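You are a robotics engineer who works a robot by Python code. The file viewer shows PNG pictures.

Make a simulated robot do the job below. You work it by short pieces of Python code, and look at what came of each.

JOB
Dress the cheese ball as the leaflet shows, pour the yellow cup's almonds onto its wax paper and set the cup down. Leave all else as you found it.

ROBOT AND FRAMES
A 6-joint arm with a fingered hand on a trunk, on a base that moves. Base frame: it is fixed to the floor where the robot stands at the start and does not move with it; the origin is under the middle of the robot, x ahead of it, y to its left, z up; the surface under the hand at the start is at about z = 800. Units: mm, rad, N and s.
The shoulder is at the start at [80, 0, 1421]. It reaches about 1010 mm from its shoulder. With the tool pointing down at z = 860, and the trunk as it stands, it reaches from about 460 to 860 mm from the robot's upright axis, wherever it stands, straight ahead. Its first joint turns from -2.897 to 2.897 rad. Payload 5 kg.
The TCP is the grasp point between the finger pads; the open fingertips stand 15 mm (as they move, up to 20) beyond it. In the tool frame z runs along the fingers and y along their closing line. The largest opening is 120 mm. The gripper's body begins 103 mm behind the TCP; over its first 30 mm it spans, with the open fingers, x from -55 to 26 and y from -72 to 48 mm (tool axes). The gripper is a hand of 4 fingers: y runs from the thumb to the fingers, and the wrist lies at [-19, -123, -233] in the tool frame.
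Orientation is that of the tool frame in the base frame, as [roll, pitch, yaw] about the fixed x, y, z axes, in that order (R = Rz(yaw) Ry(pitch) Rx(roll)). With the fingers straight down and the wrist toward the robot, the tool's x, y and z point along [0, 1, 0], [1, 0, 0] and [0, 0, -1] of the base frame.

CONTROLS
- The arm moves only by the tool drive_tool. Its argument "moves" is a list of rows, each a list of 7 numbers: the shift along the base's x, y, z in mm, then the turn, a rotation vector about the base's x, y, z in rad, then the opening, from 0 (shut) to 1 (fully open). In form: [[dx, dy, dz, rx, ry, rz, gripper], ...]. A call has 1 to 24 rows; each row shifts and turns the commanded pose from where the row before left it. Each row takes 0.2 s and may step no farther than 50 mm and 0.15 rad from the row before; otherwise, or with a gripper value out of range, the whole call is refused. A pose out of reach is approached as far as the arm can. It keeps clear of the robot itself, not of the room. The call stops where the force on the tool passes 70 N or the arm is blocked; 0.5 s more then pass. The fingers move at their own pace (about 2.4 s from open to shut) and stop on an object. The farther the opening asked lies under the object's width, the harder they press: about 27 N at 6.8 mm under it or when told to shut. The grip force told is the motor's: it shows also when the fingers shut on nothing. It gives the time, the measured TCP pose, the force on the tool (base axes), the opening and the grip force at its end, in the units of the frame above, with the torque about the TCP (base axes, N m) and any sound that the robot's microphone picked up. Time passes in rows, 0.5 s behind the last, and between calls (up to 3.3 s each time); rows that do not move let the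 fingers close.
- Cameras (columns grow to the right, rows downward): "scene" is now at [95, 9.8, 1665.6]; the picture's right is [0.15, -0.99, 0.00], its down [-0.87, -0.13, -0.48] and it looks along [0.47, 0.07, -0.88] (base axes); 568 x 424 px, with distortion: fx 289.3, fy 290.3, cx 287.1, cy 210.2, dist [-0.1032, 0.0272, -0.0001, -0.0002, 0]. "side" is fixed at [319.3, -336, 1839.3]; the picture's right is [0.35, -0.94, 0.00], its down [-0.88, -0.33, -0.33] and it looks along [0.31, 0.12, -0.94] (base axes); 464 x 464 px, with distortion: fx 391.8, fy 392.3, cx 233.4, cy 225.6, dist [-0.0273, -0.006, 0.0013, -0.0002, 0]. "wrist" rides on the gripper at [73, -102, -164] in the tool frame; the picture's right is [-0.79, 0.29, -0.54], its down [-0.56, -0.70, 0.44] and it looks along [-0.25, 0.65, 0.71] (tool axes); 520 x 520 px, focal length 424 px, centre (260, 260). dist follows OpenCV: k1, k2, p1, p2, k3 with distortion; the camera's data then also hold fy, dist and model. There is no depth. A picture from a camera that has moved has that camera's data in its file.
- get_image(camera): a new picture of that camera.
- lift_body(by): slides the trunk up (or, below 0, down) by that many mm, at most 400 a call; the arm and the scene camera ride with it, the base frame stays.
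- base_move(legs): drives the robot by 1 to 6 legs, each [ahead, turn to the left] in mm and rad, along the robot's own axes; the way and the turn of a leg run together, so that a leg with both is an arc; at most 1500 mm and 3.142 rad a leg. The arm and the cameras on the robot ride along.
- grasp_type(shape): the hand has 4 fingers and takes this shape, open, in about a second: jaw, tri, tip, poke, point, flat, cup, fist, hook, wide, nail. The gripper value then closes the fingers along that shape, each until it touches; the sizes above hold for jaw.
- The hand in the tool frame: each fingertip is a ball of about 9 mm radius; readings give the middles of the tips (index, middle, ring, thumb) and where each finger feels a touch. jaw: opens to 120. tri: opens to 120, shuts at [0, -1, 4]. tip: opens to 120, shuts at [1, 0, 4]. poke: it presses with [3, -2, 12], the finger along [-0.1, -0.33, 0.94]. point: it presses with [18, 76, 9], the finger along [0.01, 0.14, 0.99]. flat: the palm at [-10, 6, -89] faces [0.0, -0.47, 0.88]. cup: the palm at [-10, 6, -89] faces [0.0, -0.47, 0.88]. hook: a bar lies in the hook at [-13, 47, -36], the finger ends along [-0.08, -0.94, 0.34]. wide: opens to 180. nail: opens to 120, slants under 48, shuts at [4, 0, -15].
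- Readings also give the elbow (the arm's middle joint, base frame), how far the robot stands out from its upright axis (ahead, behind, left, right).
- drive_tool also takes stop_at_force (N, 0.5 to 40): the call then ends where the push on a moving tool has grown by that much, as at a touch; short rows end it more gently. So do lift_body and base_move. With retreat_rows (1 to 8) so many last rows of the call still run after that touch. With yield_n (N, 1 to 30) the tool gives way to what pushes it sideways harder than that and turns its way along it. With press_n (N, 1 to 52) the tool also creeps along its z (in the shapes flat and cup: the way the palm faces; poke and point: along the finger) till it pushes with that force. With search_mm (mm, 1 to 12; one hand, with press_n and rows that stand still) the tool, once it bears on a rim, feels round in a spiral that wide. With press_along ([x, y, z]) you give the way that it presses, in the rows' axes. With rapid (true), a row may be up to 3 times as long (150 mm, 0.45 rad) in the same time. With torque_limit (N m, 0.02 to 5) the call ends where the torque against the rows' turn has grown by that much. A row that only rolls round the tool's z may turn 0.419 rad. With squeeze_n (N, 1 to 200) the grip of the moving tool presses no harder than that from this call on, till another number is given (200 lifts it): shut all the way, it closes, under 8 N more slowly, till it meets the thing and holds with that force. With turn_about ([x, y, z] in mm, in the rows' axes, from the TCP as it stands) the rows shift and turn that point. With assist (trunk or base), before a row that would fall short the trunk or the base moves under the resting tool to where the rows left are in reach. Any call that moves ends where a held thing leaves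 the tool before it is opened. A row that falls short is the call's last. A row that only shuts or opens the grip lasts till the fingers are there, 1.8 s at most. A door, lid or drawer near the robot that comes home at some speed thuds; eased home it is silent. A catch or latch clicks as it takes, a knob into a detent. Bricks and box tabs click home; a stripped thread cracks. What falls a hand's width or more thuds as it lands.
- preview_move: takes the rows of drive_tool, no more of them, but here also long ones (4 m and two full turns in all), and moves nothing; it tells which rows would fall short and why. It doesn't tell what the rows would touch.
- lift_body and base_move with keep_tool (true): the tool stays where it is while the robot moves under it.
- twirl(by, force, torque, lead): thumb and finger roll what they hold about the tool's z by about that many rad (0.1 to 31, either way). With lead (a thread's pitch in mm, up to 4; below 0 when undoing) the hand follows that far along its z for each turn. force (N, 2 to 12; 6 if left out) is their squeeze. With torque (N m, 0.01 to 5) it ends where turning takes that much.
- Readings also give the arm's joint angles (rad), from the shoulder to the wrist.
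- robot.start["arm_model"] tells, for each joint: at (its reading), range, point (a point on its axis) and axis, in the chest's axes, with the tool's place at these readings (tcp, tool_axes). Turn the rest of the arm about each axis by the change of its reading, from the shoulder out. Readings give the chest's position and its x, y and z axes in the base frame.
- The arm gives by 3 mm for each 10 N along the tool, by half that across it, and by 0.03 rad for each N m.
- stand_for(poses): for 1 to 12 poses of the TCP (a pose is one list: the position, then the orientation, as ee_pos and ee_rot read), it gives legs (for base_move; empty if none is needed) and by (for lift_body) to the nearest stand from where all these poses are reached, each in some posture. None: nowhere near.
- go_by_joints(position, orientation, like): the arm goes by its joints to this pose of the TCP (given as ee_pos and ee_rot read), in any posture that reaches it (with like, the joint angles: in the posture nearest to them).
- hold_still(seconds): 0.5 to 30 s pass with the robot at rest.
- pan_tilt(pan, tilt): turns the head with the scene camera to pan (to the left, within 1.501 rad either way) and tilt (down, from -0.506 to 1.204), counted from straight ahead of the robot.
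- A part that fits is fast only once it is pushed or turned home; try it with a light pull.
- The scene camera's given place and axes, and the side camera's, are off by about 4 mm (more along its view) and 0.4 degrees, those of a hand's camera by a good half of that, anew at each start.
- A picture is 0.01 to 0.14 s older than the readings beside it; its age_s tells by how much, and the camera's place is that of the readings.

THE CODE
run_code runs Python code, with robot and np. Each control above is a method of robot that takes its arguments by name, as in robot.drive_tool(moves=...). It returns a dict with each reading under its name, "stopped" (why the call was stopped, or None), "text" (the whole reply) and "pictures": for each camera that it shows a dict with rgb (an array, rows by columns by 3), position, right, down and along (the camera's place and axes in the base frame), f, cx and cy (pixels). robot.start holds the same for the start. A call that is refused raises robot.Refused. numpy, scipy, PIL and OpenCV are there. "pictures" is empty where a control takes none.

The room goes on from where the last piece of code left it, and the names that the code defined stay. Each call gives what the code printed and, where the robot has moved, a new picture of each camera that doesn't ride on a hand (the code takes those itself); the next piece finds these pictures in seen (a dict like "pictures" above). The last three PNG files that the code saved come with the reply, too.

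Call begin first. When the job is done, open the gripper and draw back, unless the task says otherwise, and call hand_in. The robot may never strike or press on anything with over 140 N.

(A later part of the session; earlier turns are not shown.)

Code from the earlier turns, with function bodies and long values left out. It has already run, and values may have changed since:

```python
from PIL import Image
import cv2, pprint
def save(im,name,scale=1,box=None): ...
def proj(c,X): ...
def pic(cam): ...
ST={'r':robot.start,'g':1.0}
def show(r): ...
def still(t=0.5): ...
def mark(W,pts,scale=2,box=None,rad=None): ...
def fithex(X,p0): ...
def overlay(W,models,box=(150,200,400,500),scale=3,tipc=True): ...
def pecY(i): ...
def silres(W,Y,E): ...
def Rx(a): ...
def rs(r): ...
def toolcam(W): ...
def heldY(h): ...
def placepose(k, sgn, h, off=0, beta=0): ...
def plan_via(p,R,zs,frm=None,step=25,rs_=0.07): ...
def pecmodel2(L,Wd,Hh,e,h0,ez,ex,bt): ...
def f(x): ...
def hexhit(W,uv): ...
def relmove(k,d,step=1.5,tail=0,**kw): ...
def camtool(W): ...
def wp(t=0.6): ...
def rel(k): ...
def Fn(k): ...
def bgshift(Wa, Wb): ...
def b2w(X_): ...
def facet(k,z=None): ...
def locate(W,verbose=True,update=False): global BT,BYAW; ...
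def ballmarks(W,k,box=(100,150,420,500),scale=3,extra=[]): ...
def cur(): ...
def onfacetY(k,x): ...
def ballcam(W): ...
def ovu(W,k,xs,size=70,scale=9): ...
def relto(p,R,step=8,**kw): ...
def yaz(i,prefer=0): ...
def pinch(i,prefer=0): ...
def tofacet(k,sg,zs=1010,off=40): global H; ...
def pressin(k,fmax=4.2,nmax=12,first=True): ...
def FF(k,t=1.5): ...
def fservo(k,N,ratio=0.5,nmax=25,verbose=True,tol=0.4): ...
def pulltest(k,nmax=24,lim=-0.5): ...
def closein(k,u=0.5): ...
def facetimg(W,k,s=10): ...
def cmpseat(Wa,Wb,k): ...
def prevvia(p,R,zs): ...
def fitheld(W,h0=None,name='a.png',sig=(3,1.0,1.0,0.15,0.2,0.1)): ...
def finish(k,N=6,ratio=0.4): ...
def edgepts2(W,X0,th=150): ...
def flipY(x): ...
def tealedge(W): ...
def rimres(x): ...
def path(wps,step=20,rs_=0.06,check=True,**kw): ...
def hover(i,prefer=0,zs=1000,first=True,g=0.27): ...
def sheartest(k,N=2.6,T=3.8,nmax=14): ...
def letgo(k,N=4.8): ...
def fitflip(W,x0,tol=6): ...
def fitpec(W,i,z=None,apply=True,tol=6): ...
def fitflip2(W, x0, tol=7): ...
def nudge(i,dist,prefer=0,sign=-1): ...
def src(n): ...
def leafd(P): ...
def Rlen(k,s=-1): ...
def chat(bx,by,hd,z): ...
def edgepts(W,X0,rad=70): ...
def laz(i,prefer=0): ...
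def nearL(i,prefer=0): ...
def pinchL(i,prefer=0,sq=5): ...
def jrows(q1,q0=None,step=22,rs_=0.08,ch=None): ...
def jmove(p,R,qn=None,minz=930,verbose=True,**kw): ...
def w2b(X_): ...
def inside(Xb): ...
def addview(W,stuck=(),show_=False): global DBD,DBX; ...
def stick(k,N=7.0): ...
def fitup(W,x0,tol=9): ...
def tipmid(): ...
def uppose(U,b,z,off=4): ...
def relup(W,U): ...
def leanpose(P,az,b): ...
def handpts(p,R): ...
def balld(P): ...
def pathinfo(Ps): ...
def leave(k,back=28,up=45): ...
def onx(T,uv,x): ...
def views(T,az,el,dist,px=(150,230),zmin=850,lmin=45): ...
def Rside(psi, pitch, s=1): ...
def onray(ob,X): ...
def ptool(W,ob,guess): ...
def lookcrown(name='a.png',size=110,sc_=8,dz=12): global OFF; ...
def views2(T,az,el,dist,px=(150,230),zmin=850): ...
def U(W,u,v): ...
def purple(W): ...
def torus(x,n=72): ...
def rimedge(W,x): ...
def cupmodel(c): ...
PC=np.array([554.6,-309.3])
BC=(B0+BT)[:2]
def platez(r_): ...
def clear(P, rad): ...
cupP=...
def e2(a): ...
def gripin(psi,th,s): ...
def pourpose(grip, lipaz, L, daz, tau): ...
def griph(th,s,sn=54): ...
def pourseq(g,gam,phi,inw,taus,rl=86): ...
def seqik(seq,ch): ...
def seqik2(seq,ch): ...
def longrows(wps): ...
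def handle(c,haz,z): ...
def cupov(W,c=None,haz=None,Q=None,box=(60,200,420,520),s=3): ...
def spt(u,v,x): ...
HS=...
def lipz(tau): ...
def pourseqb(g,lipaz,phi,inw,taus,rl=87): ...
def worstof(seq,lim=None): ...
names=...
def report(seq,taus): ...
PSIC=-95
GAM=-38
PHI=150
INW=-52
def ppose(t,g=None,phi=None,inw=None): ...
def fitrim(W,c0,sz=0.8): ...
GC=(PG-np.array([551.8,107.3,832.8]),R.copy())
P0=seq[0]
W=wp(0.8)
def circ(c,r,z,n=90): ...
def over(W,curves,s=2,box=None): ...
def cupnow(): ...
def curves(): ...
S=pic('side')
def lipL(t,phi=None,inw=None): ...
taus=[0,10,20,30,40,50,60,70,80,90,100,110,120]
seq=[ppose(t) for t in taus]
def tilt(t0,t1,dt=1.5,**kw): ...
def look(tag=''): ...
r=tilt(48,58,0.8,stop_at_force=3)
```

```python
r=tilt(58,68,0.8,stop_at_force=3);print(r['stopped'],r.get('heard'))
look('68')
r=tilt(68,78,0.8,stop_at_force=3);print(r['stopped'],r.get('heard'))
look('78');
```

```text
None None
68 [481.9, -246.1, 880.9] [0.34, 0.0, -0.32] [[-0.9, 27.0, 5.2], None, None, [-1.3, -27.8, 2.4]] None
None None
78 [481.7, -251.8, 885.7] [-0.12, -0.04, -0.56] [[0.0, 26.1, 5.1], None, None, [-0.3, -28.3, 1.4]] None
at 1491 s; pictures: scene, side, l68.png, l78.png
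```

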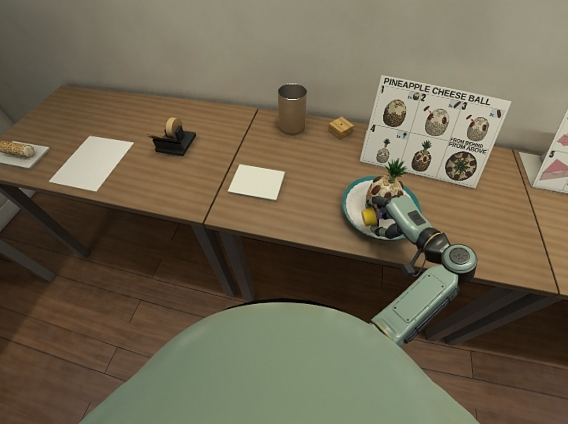

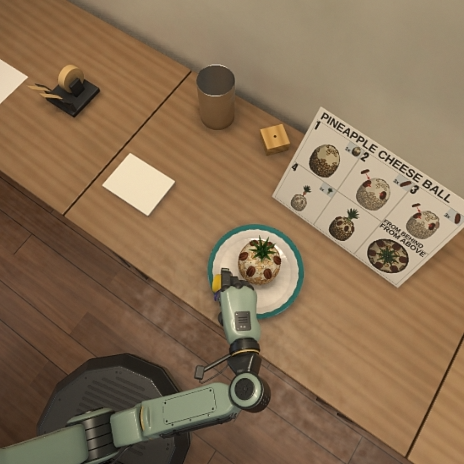

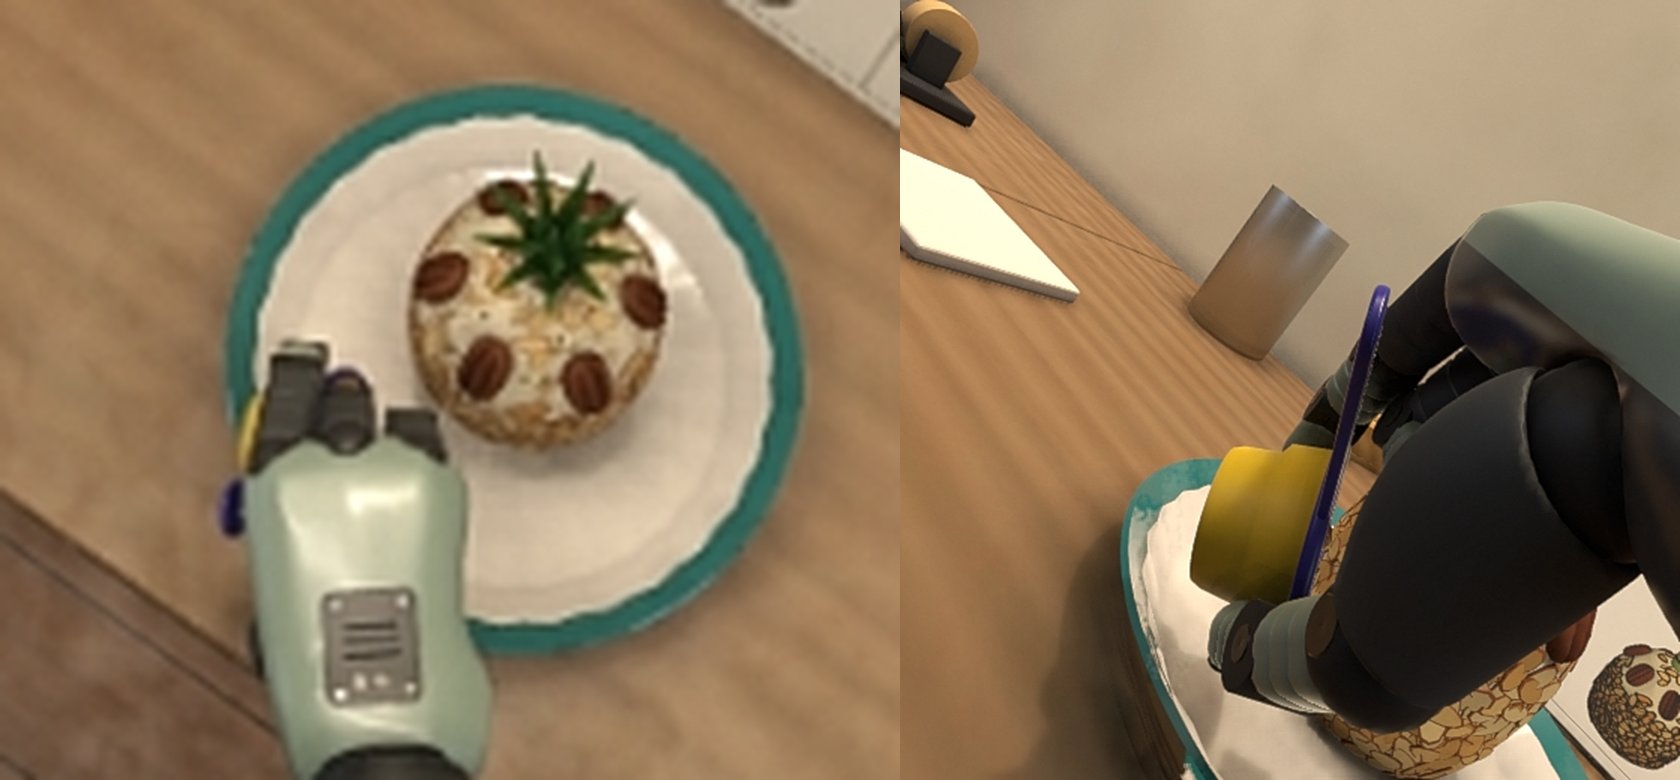

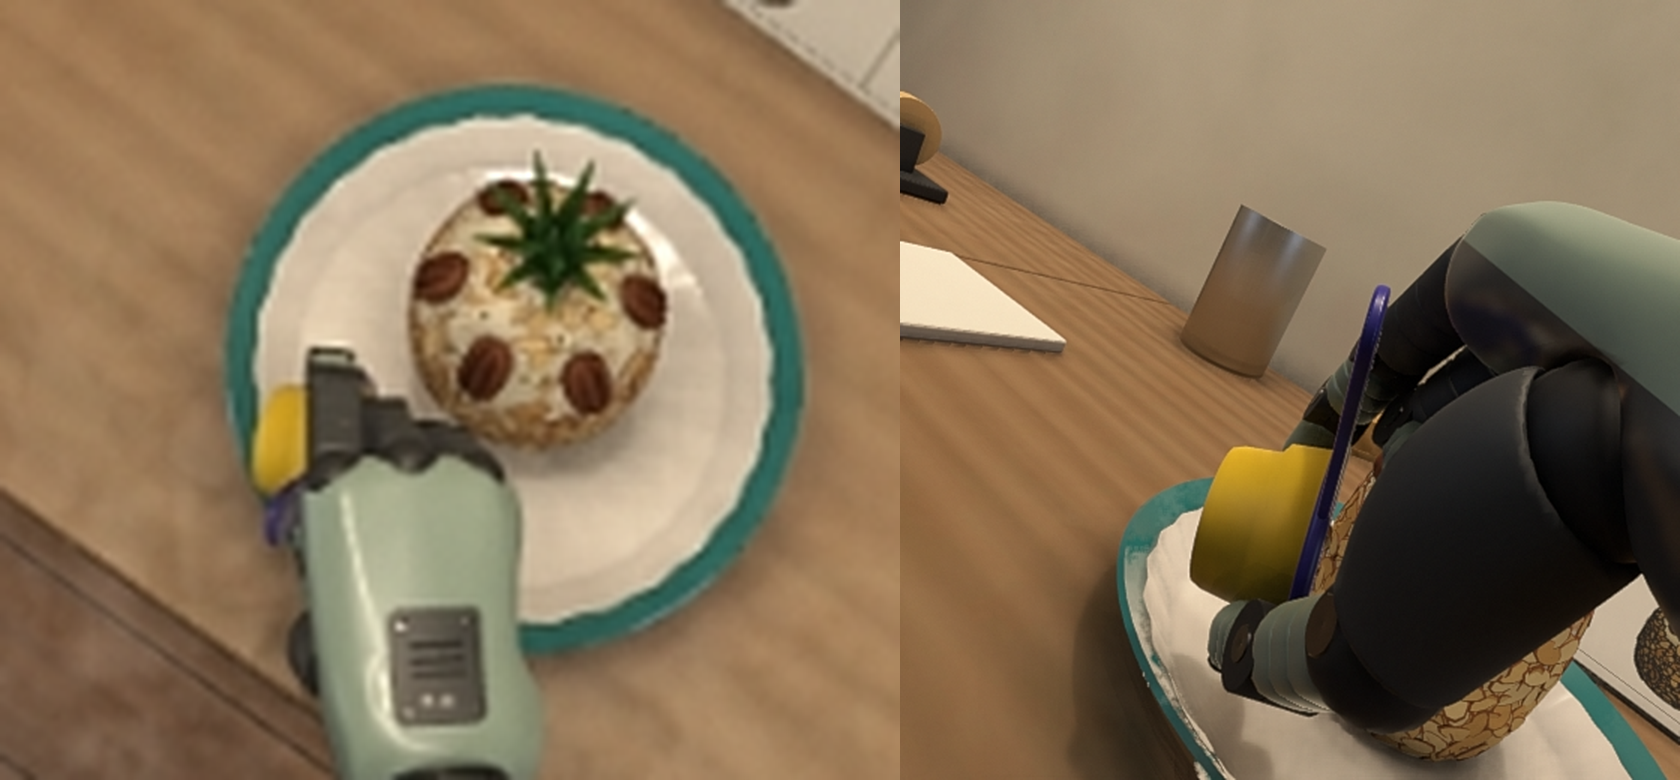

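```python
W=pic('wrist');C=pic('scene')
L,daz=lipL(78)
pts=np.array([L,np.r_[L[:2]+8*e2(daz)[:2],809],np.r_[L[:2]+30*e2(daz)[:2],809]])
print(proj(W,pts),proj(C,pts))
Image.fromarray(mark(W,pts,4,(130,300,420,520),9)).save('w.png')
Image.fromarray(mark(C,pts,9,(335,165,435,255),9)).save('c.png')
r=still(6);print(r['mean force'])
```

```text
[[254.13 420.27]
 [230.32 493.85]
 [268.02 515.87]] [[374.25 223.35]
 [373.3  230.61]
 [379.96 229.67]]
[-0.04, 0.0, -0.34]
at 1497 s; pictures: scene, side, w.png, c.png
```

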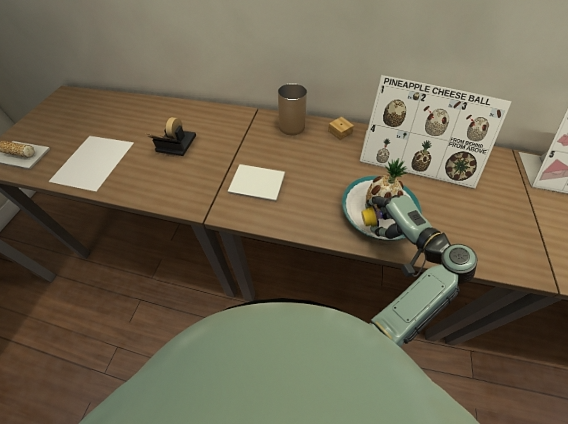

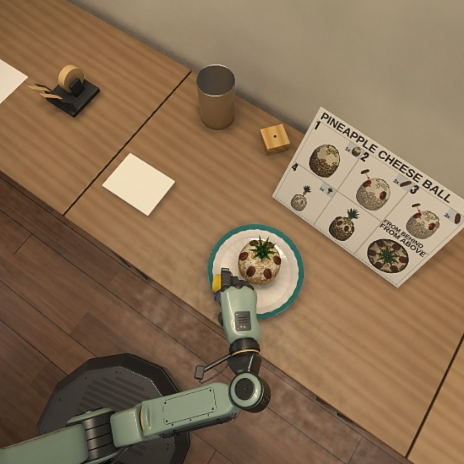

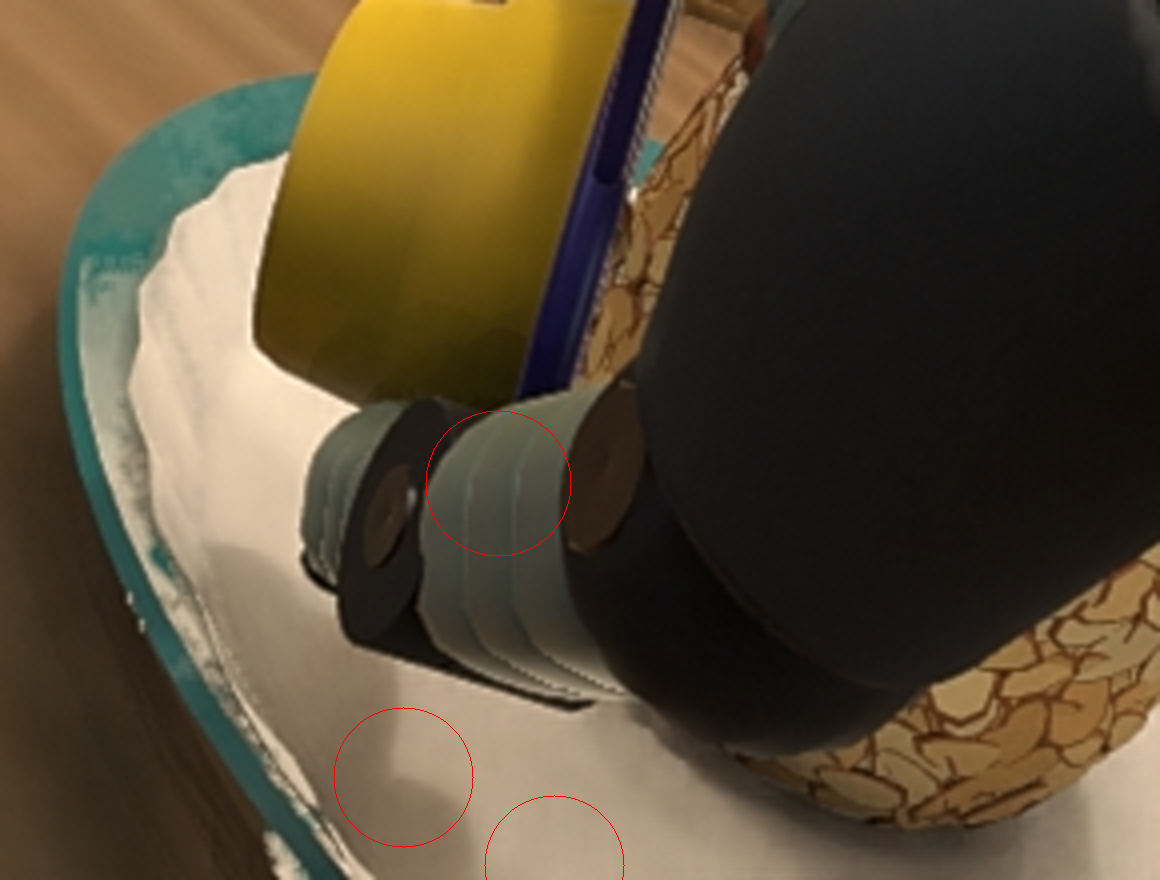

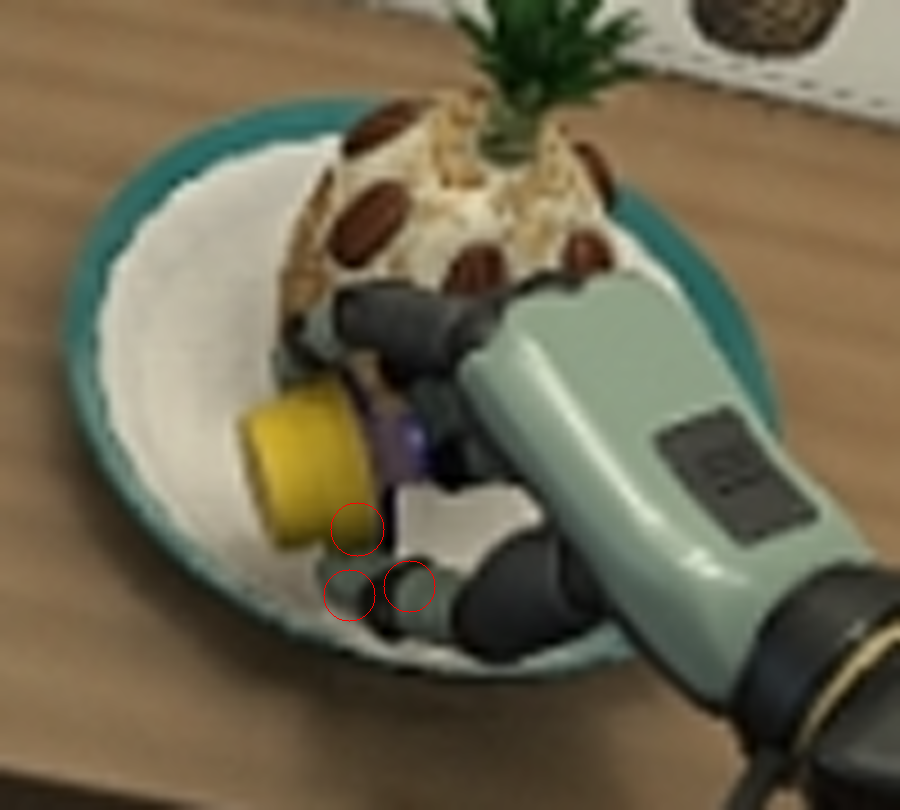

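```python
def evalp(L,daz,t):
    p,R,c,Q=pourpose(GC,PSIC+GAM,np.array(L,float),daz,t)
    db,dp,dt=clear(p+HS[:,:3]@R.T,HS[:,3]);cb,cp_,_=clear(c+cupP@Q.T,0)
    return min(db.min(),cb.min()),min(dp.min(),cp_.min()),dt.min(),names[db.argmin()],names[dp.argmin()],db.min(),cb.min()
for t in (85,95,105,115,125,135,145):
  for daz in (268,278,288,298):
    best=None
    for phi in range(120,200,5):
        for r_ in range(60,104,2):
            for z_ in (840,845,850,855):
                L=np.r_[PC+r_*e2(phi)[:2],z_]
                land=L[:2]+10*e2(daz)[:2]
                cost=max(np.linalg.norm(land+s_*13*e2(daz+90)[:2]-PC) for s_ in(-1,1))+0.3*(z_-840)
                if best and cost>=best[0]: continue
                e=evalp(L,daz,t)
                if e[0]>=13 and e[1]>=9 and e[2]>20: best=(cost,phi,r_,z_,L[:2].round(0),[round(x) if not isinstance(x,str) else x for x in e])
    print(t,daz,best and (round(best[0],1),)+best[1:])
```

```text
85 268 (np.float64(85.1), 140, 78, 845, array([ 495., -259.]), [14, 10, 42, 'rpip', 'ttip', 14, 14])
85 278 (np.float64(84.8), 145, 76, 855, array([ 492., -266.]), [13, 20, 52, 'rpip', 'ttip', 15, 13])
85 288 (np.float64(84.4), 165, 76, 845, array([ 481., -290.]), [13, 11, 42, 'rpip', 'ttip', 14, 13])
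85 298 (np.float64(84.4), 175, 76, 845, array([ 479., -303.]), [13, 11, 42, 'rpip', 'ttip', 13, 14])
95 268 (np.float64(91.0), 140, 84, 845, array([ 490., -255.]), [13, 10, 44, 'rpip', 'ttip', 13, 15])
95 278 (np.float64(90.3), 155, 82, 845, array([ 480., -275.]), [14, 10, 44, 'itip', 'ttip', 14, 14])
95 288 (np.float64(90.3), 165, 82, 845, array([ 475., -288.]), [14, 10, 44, 'rpip', 'ttip', 14, 14])
95 298 (np.float64(91.5), 180, 82, 845, array([ 473., -309.]), [14, 10, 44, 'itip', 'ttip', 14, 14])
105 268 (np.float64(96.4), 140, 88, 850, array([ 487., -253.]), [13, 16, 51, 'rpip', 'ttip', 14, 13])
105 278 (np.float64(96.2), 155, 88, 845, array([ 475., -272.]), [13, 11, 46, 'itip', 'ttip', 13, 15])
105 288 (np.float64(96.0), 160, 86, 855, array([ 474., -280.]), [13, 21, 56, 'rpip', 'ttip', 13, 13])
105 298 (np.float64(95.8), 175, 86, 850, array([ 469., -302.]), [13, 16, 51, 'rpip', 'ttip', 13, 13])
115 268 (np.float64(102.0), 195, 82, 855, array([ 475., -331.]), [13, 23, 57, 'itip', 'ttip', 14, 13])
115 278 (np.float64(101.7), 155, 92, 850, array([ 471., -270.]), [13, 17, 52, 'itip', 'ttip', 13, 15])
115 288 (np.float64(101.7), 165, 92, 850, array([ 466., -285.]), [14, 17, 52, 'itip', 'ttip', 14, 15])
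115 298 (np.float64(101.7), 175, 92, 850, array([ 463., -301.]), [14, 17, 52, 'itip', 'ttip', 14, 15])
125 268 (np.float64(100.0), 195, 80, 855, array([ 477., -330.]), [14, 23, 55, 'itip', 'tIP', 15, 14])
125 278 (np.float64(103.0), 195, 84, 855, array([ 473., -331.]), [13, 23, 54, 'itip', 'ttip', 13, 15])
125 288 (np.float64(105.8), 160, 96, 855, array([ 464., -276.]), [13, 23, 52, 'itip', 'ttip', 13, 15])
125 298 (np.float64(105.8), 170, 96, 855, array([ 460., -293.]), [13, 23, 34, 'rpip', 'ttip', 13, 15])
135 268 (np.float64(96.5), 195, 78, 850, array([ 479., -329.]), [14, 12, 28, 'itip', 'rdip', 15, 14])
135 278 (np.float64(103.0), 195, 84, 855, array([ 473., -331.]), [14, 17, 31, 'itip', 'rdip', 14, 16])
135 288 (np.float64(107.5), 195, 90, 855, array([ 468., -333.]), [13, 17, 21, 'itip', 'rdip', 13, 18])
135 298 None
145 268 (np.float64(112.9), 185, 94, 855, array([ 461., -317.]), [27, 10, 23, 'itip', 'rdip', 27, 28])
145 278 None
145 288 None
145 298 None
at 1497 s; pictures: none, as the robot has not moved
```

```python
lipL0=lipL
def lipL(t,phi=None,inw=None):
    daz=278
    T_=[0,30,50,70,78,85,95,105,115,125,135]
    X_=np.array([lipL0(a)[0] for a in (0,30,50,70,78)]+[[486,-270,849],[480,-274,848],[475,-272,849],[471,-270,851],[467,-268,855],[464,-266,858]])
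    return np.array([np.interp(t,T_,X_[:,k]) for k in range(3)]),daz
taus=[78,85,90,95,100,105,110,115,120,125,130,135]
seq=[ppose(t) for t in taus];report(seq,taus)
def look(tag=''):
    W=wp(0.8);r=ST['r'];print(tag,r['ee_pos'],r['mean force'],r.get('touch'),r.get('heard'))
    S=pic('side');C=pic('scene')
    a=np.array(Image.fromarray(S['rgb']).crop((190,215,310,335)).resize((600,600),Image.LANCZOS))
    c=np.array(Image.fromarray(C['rgb']).crop((335,165,435,265)).resize((600,600),Image.LANCZOS))
    b=np.array(Image.fromarray(W['rgb']).crop((120,220,420,520)).resize((600,600),Image.LANCZOS))
    Image.fromarray(np.hstack([a,c,b])).save(f'l{tag}.png')
    return W,S,C
r=tilt(78,88,0.8,stop_at_force=3);print(r['stopped'],r.get('heard'))
look('88')
r=tilt(88,96,0.7,stop_at_force=3);print(r['stopped'],r.get('heard'))
look('96');
```

```text
78 ball 24 rpip plate 14 ttip table 48 ttip cup 22 21
   85 ball 16 rpip plate 13 ttip table 46 ttip cup 16 24
   90 ball 16 rpip plate 13 ttip table 47 ttip cup 14 26
   95 ball 16 itip plate 13 ttip table 47 ttip cup 13 26
   100 ball 15 itip plate 14 ttip table 49 ttip cup 13 24
   105 ball 15 itip plate 15 ttip table 50 ttip cup 14 23
   110 ball 15 itip plate 16 ttip table 51 ttip cup 14 22
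   115 ball 14 itip plate 18 ttip table 53 ttip cup 15 21
   120 ball 14 itip plate 20 ttip table 55 ttip cup 16 22
   125 ball 14 itip plate 23 ttip table 55 p4 cup 16 22
   130 ball 14 itip plate 24 ttip table 45 p4 cup 17 23
   135 ball 13 itip plate 22 rdip table 36 p4 cup 18 23
None None
88 [481.2, -260.2, 882.8] [0.23, 0.11, -0.49] [[-1.0, 25.6, 4.3], None, None, [-1.4, -27.8, 2.4]] None
None None
96 [478.8, -269.1, 883.7] [0.09, 0.27, -0.48] [[-0.8, 26.2, 5.1], None, None, [-2.3, -28.0, 2.1]] None
at 1505 s; pictures: scene, side, l88.png, l96.png
```

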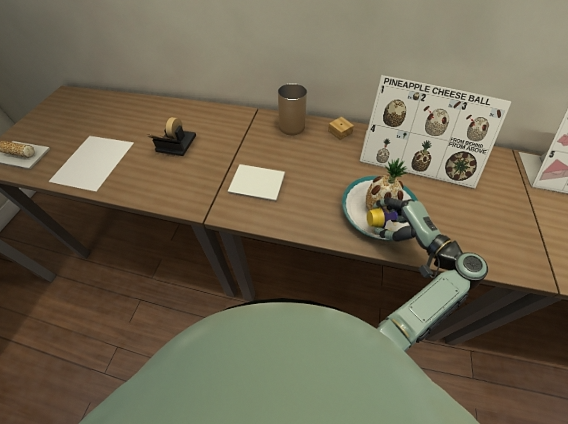

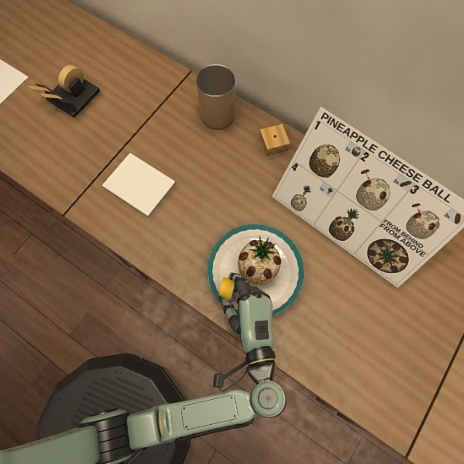

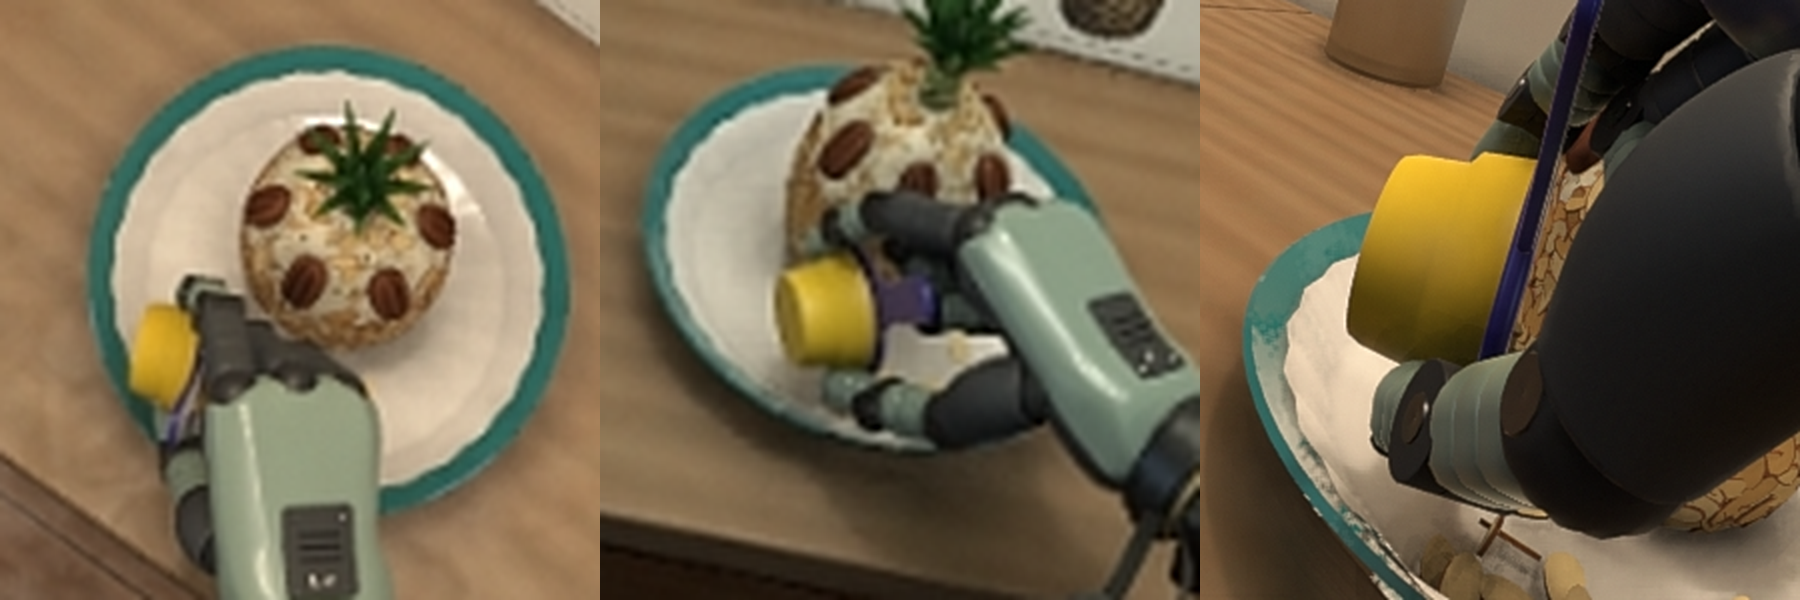

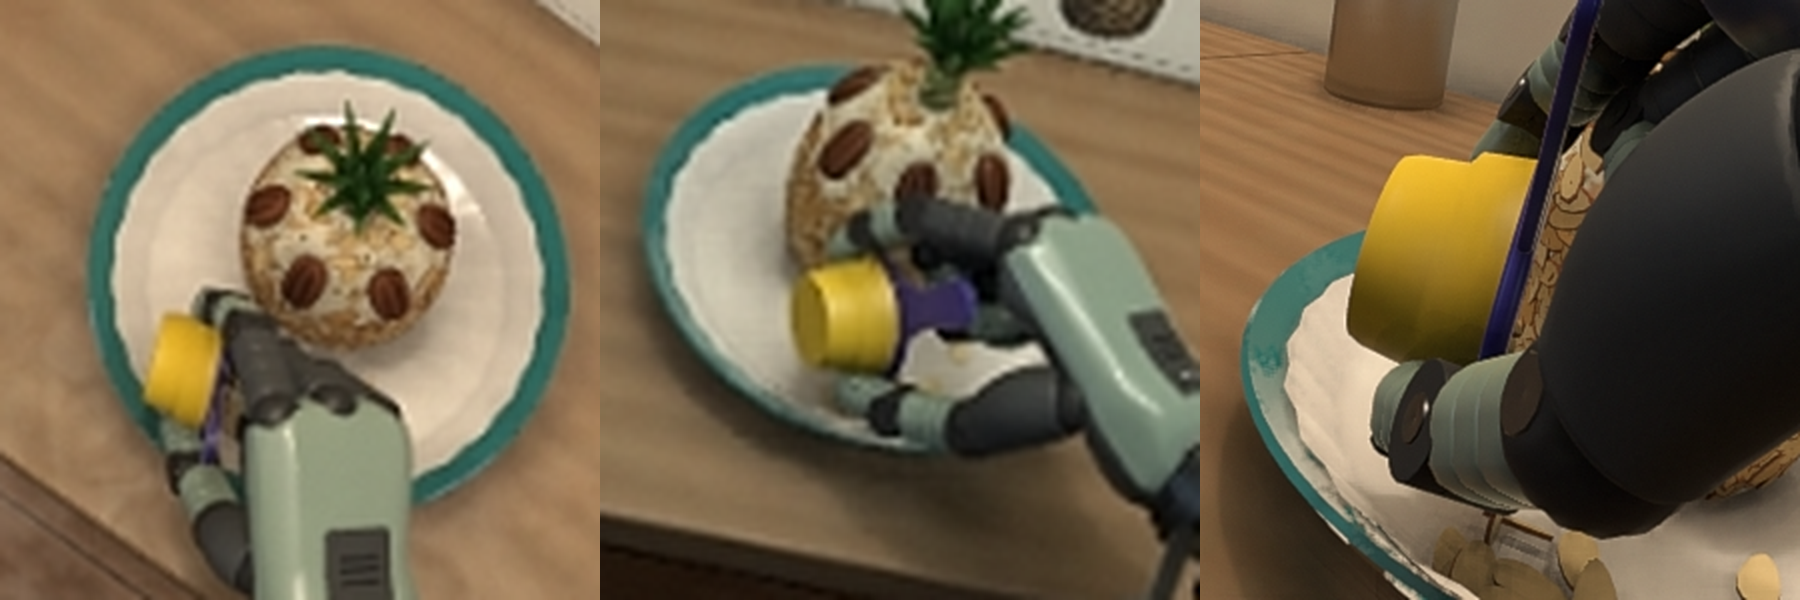

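```python
r=tilt(96,105,0.7,stop_at_force=3);print(r['stopped'],r.get('heard'))
look('105')
r=tilt(105,114,0.7,stop_at_force=3);print(r['stopped'],r.get('heard'))
look('114');
```

```text
None None
105 [471.4, -274.1, 885.8] [0.11, -0.09, -0.39] [[-0.4, 25.9, 5.6], None, None, [-1.1, -28.0, 2.4]] None
None None
114 [469.8, -275.7, 887.2] [-0.07, -0.15, -0.4] [[-1.2, 25.7, 5.2], None, None, [-1.3, -28.0, 1.3]] None
at 1513 s; pictures: scene, side, l105.png, l114.png
```

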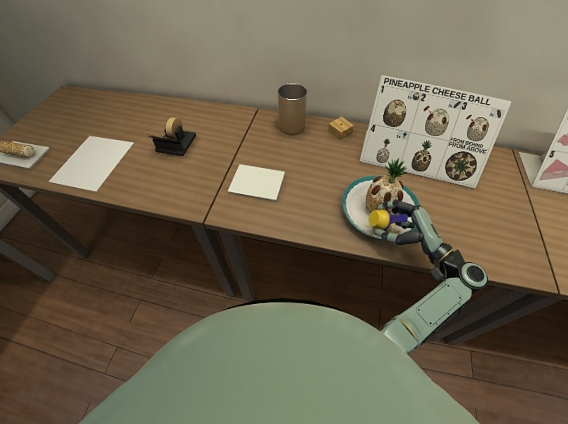

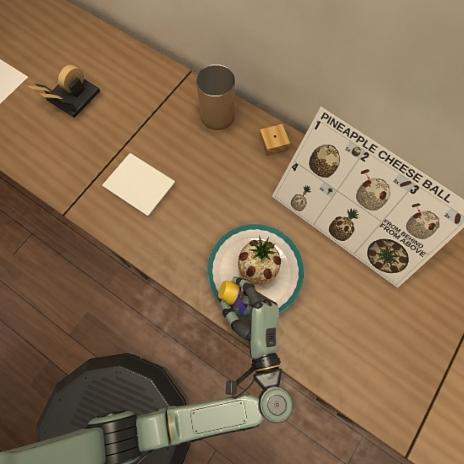

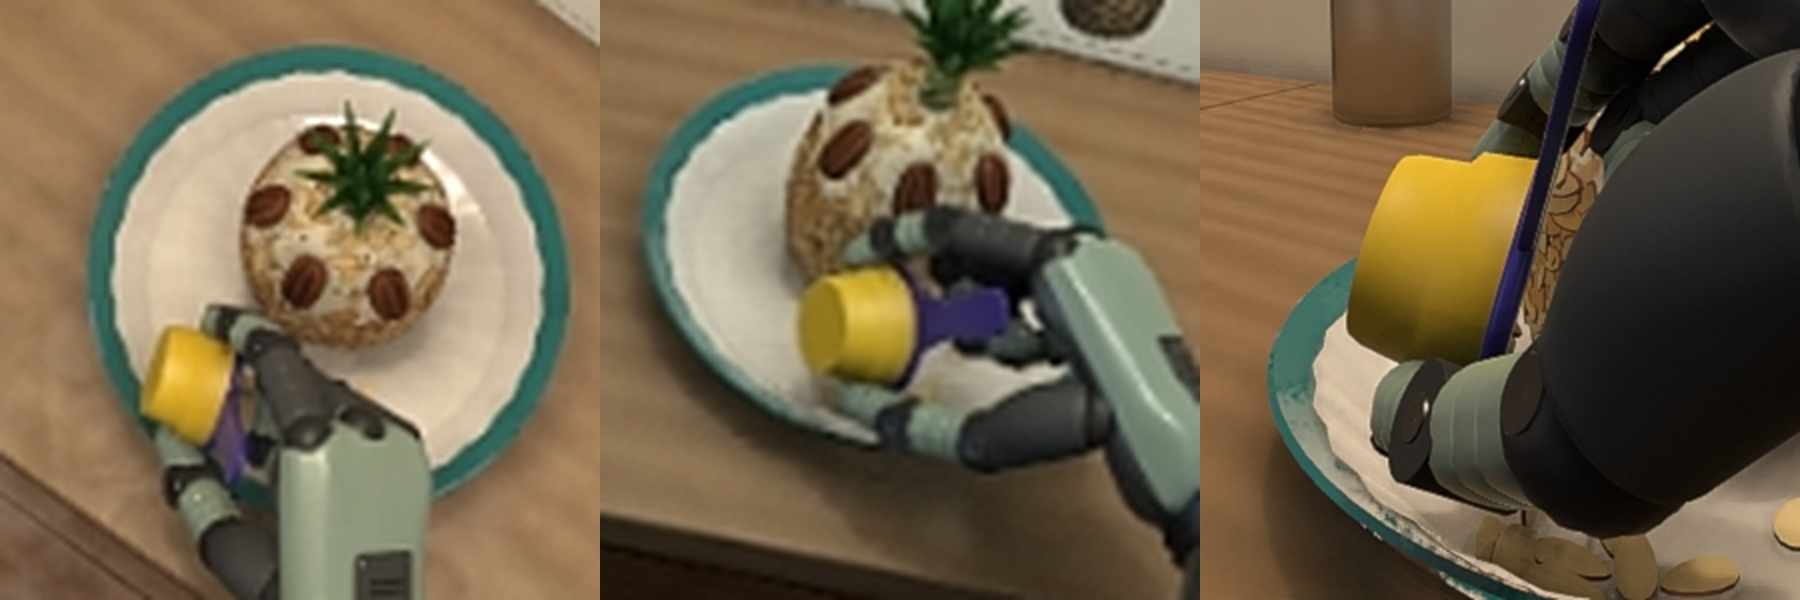

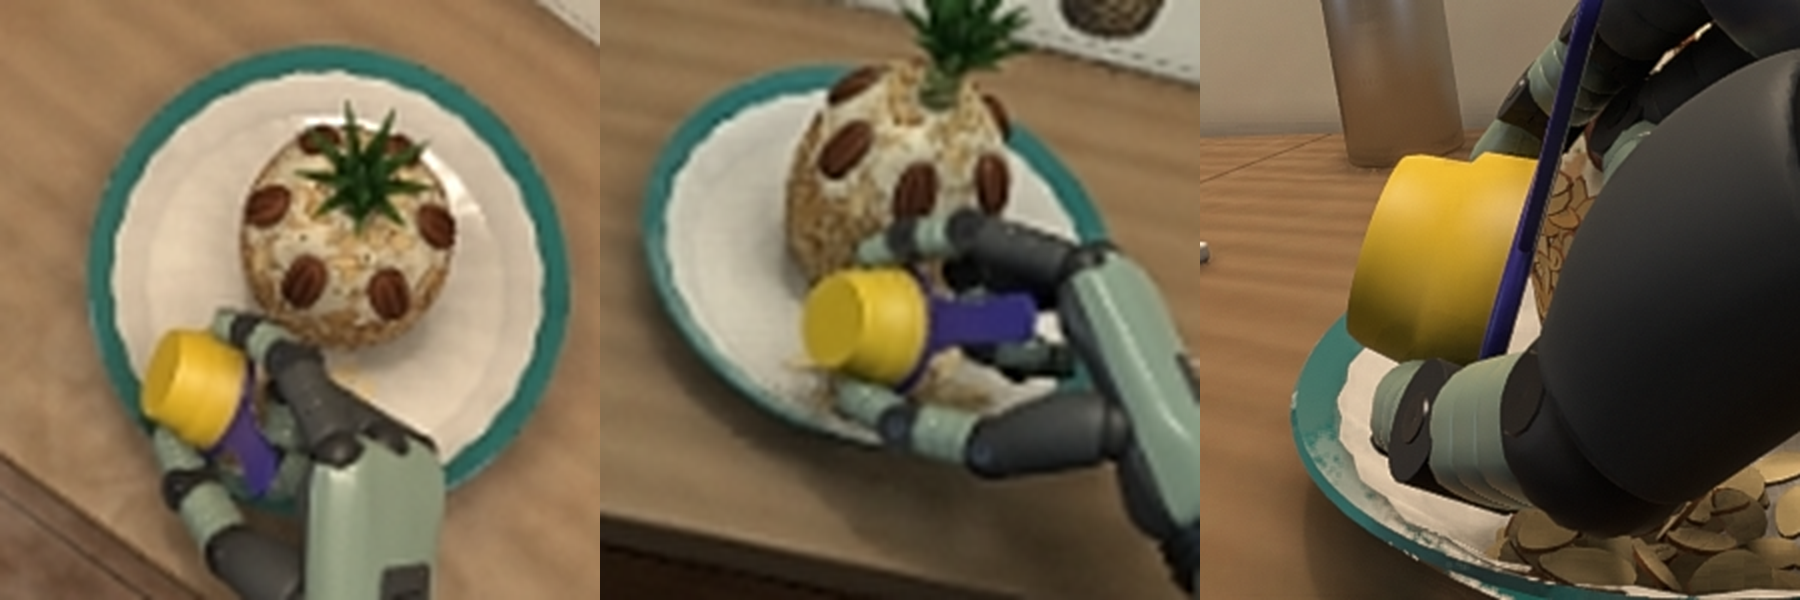

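```python
r=tilt(114,122,0.7,stop_at_force=3);print(r['stopped'],r.get('heard'))
look('122')
if not r['stopped']:
    r=tilt(122,130,0.7,stop_at_force=3);print(r['stopped'],r.get('heard'))
    still(2)
    W,S,C=look('130');save(W,'w.png',2)
show(ST['r'])
```

```text
None None
122 [468.6, -278.2, 887.8] [-0.08, -0.3, -0.37] [[-0.8, 26.0, 4.8], None, None, [-0.9, -27.9, 2.4]] None
None None
130 [466.7, -284.6, 889.1] [-0.23, 0.21, -0.19] [[-1.0, 26.3, 4.4], None, None, [-0.9, -27.8, 2.1]] None
pos [466.7, -284.6, 889.1] rot [2.025, -1.024, 2.292] F [0.1, 0.1, -0.4] M [0.01, -0.01, -0.01] open 46.7 gf 12.4 q [1.023, 0.431, 0.0, 0.979, 1.663, -1.607, -0.695] stop None
    {'mean force': [-0.23, 0.21, -0.19], 'touch': [[-1.0, 26.3, 4.4], None, None, [-0.9, -27.8, 2.1]]}
at 1522 s; pictures: scene, side, l122.png, l130.png, w.png
```

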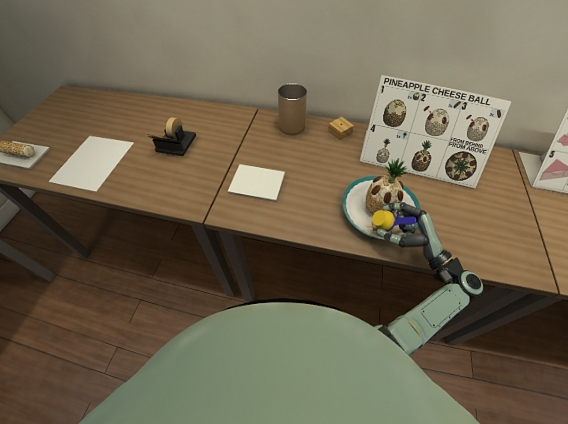

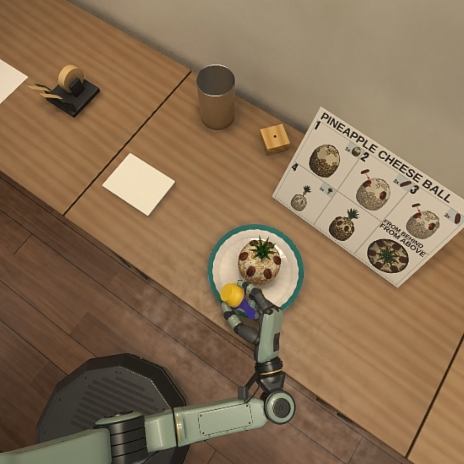

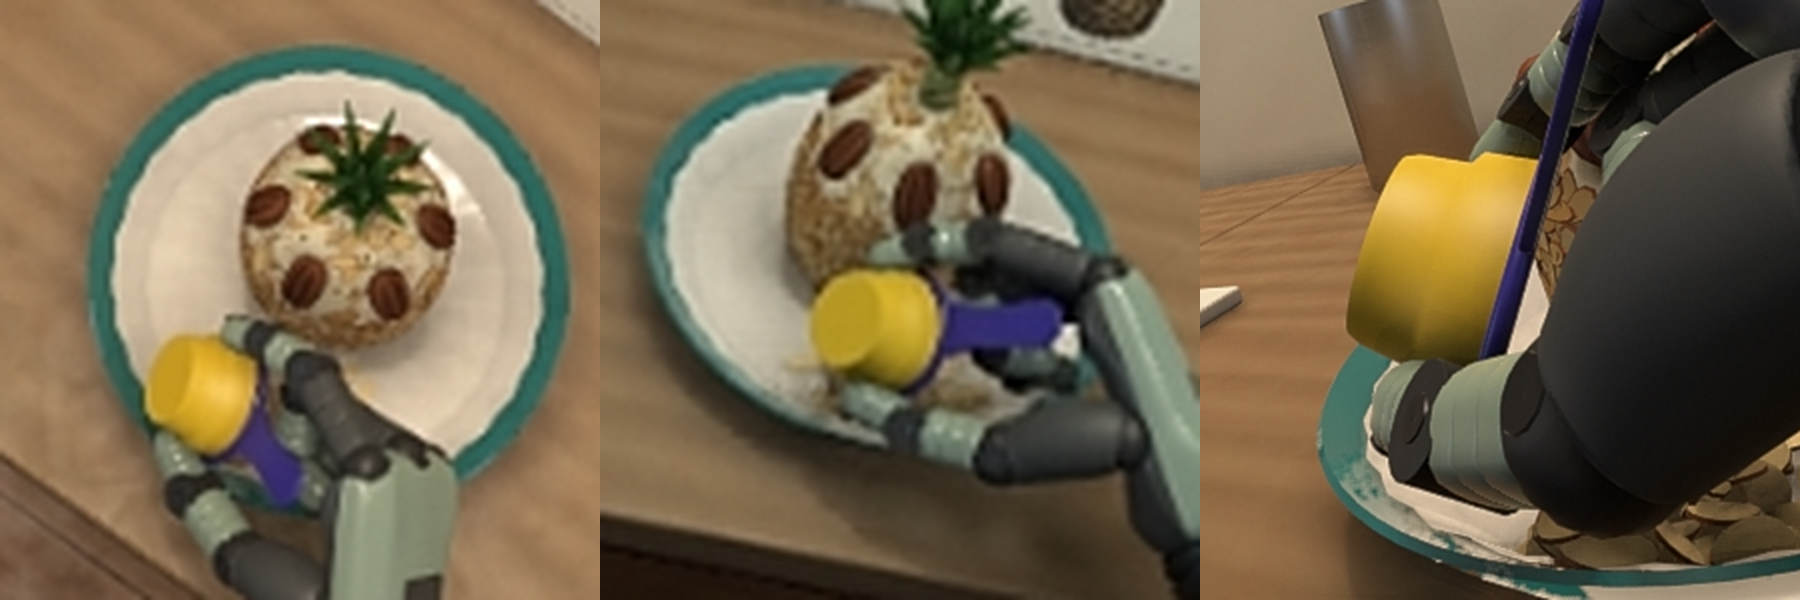

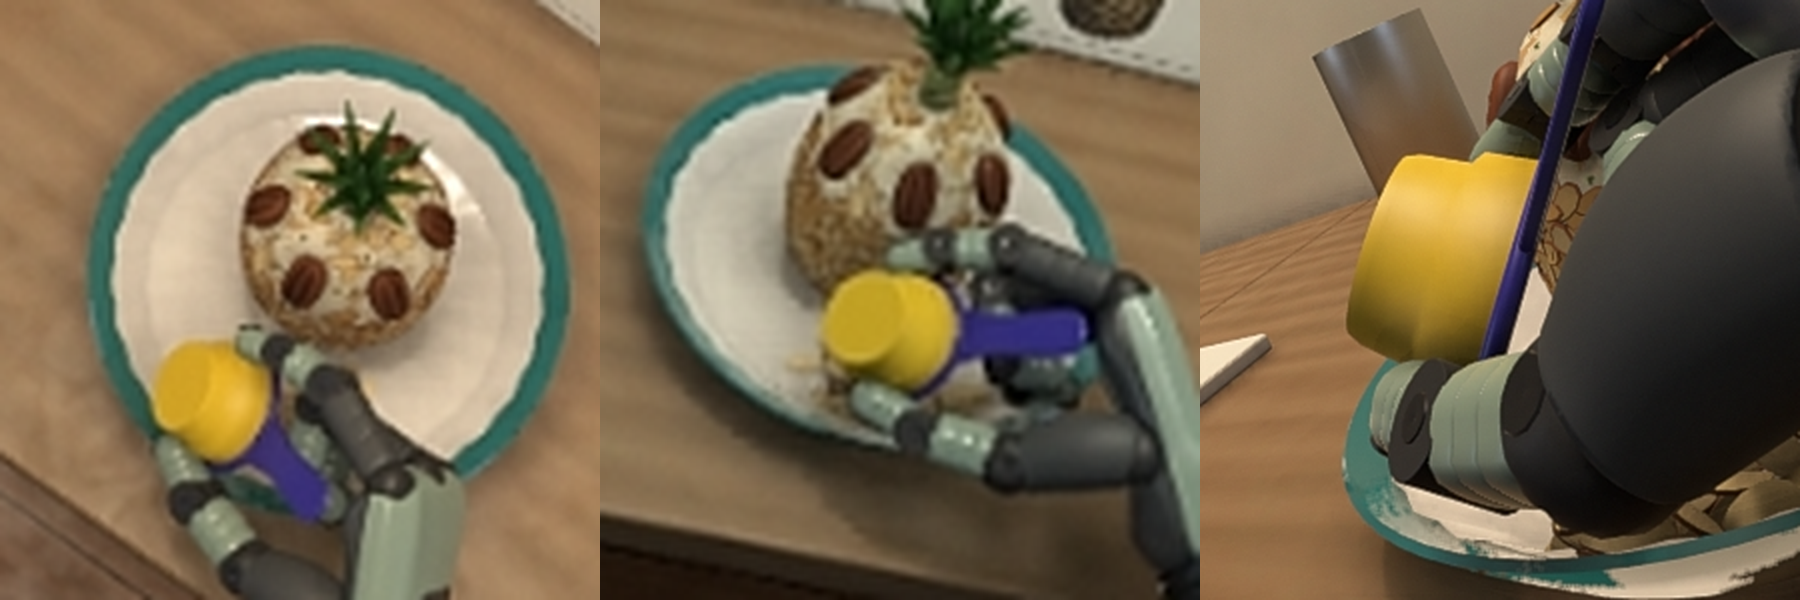

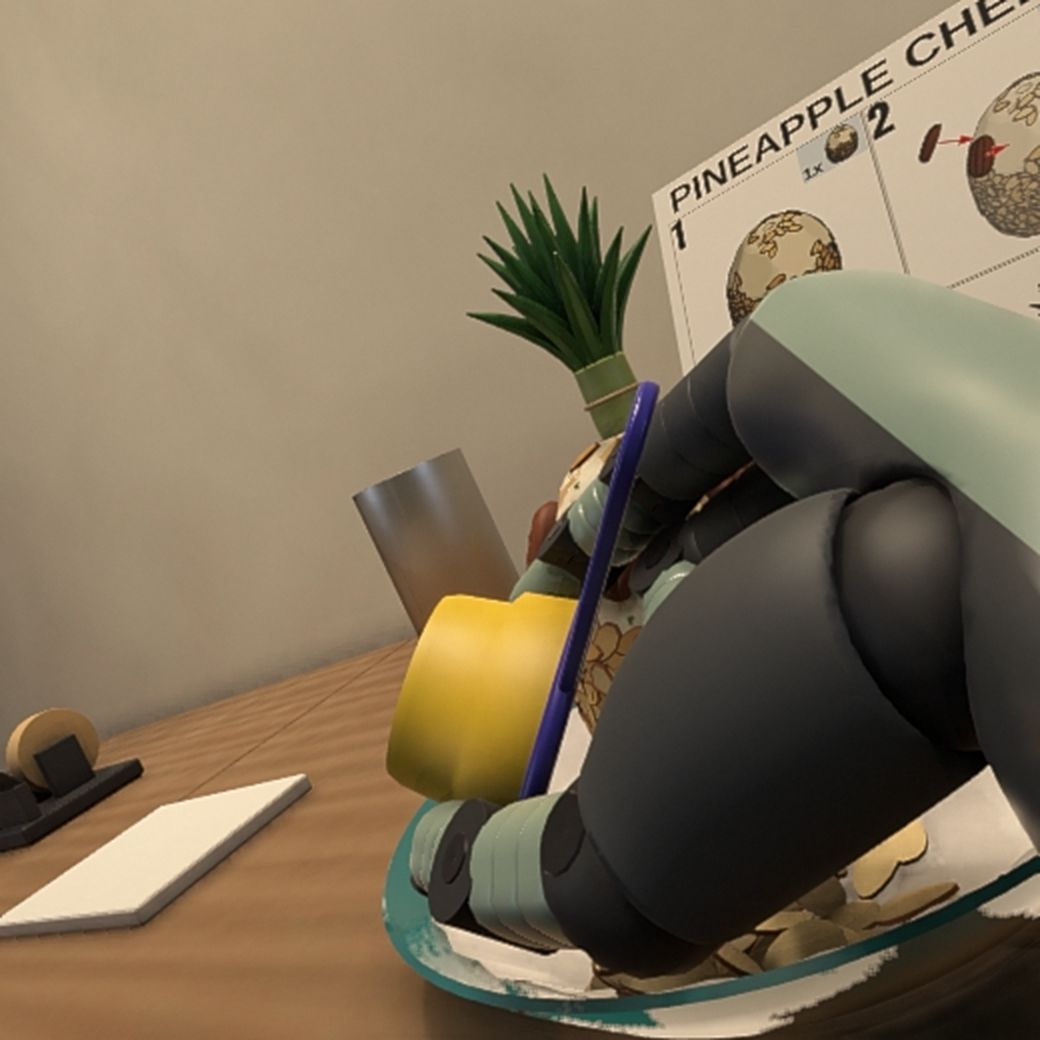

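```python
ts=np.arange(128,-1,-2.0)
def back(t):
    p_,R_,c_,Q_=ppose(t);k=min(1,(130-t)/20);o=np.array([-4,3,14.])*k
    return p_+o,R_,c_+o,Q_
report([back(t) for t in ts[::6]],ts[::6])
r=path([back(t)[:2] for t in ts if t>=60],step=10,stop_at_force=3);print(r['stopped'],r.get('heard'))
if not r['stopped']:
    r=path([back(t)[:2] for t in ts[::2] if t<60]+[back(0)[:2]],step=10,rs_=0.08,stop_at_force=3);print(r['stopped'],r.get('heard'))
W,S,C=look('0');save(W,'w.png',2)
```

```text
128.0 ball 15 itip plate 25 ttip table 50 p4 cup 17 24
   116.0 ball 22 itip plate 28 ttip table 63 ttip cup 18 28
   104.0 ball 26 rpip plate 29 ttip table 64 ttip cup 18 32
   92.0 ball 26 rpip plate 26 ttip table 61 ttip cup 17 35
   80.0 ball 33 rpip plate 27 ttip table 61 ttip cup 23 34
   68.0 ball 40 rpip plate 25 ttip table 60 ttip cup 25 28
   56.0 ball 46 itip plate 25 ttip table 59 ttip cup 27 25
   44.0 ball 51 itip plate 27 ttip table 61 ttip cup 28 24
   32.0 ball 56 itip plate 31 ttip table 65 ttip cup 28 26
   20.0 ball 59 itip plate 36 ttip table 71 ttip cup 29 29
   8.0 ball 61 itip plate 41 ttip table 76 ttip cup 31 32
None None
None None
0 [474.5, -229.8, 892.2] [0.29, -0.18, -0.09] [[-0.3, 25.9, 4.8], None, None, [-1.3, -28.0, 1.8]] None
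at 1534 s; pictures: scene, side, l0.png, w.png
```

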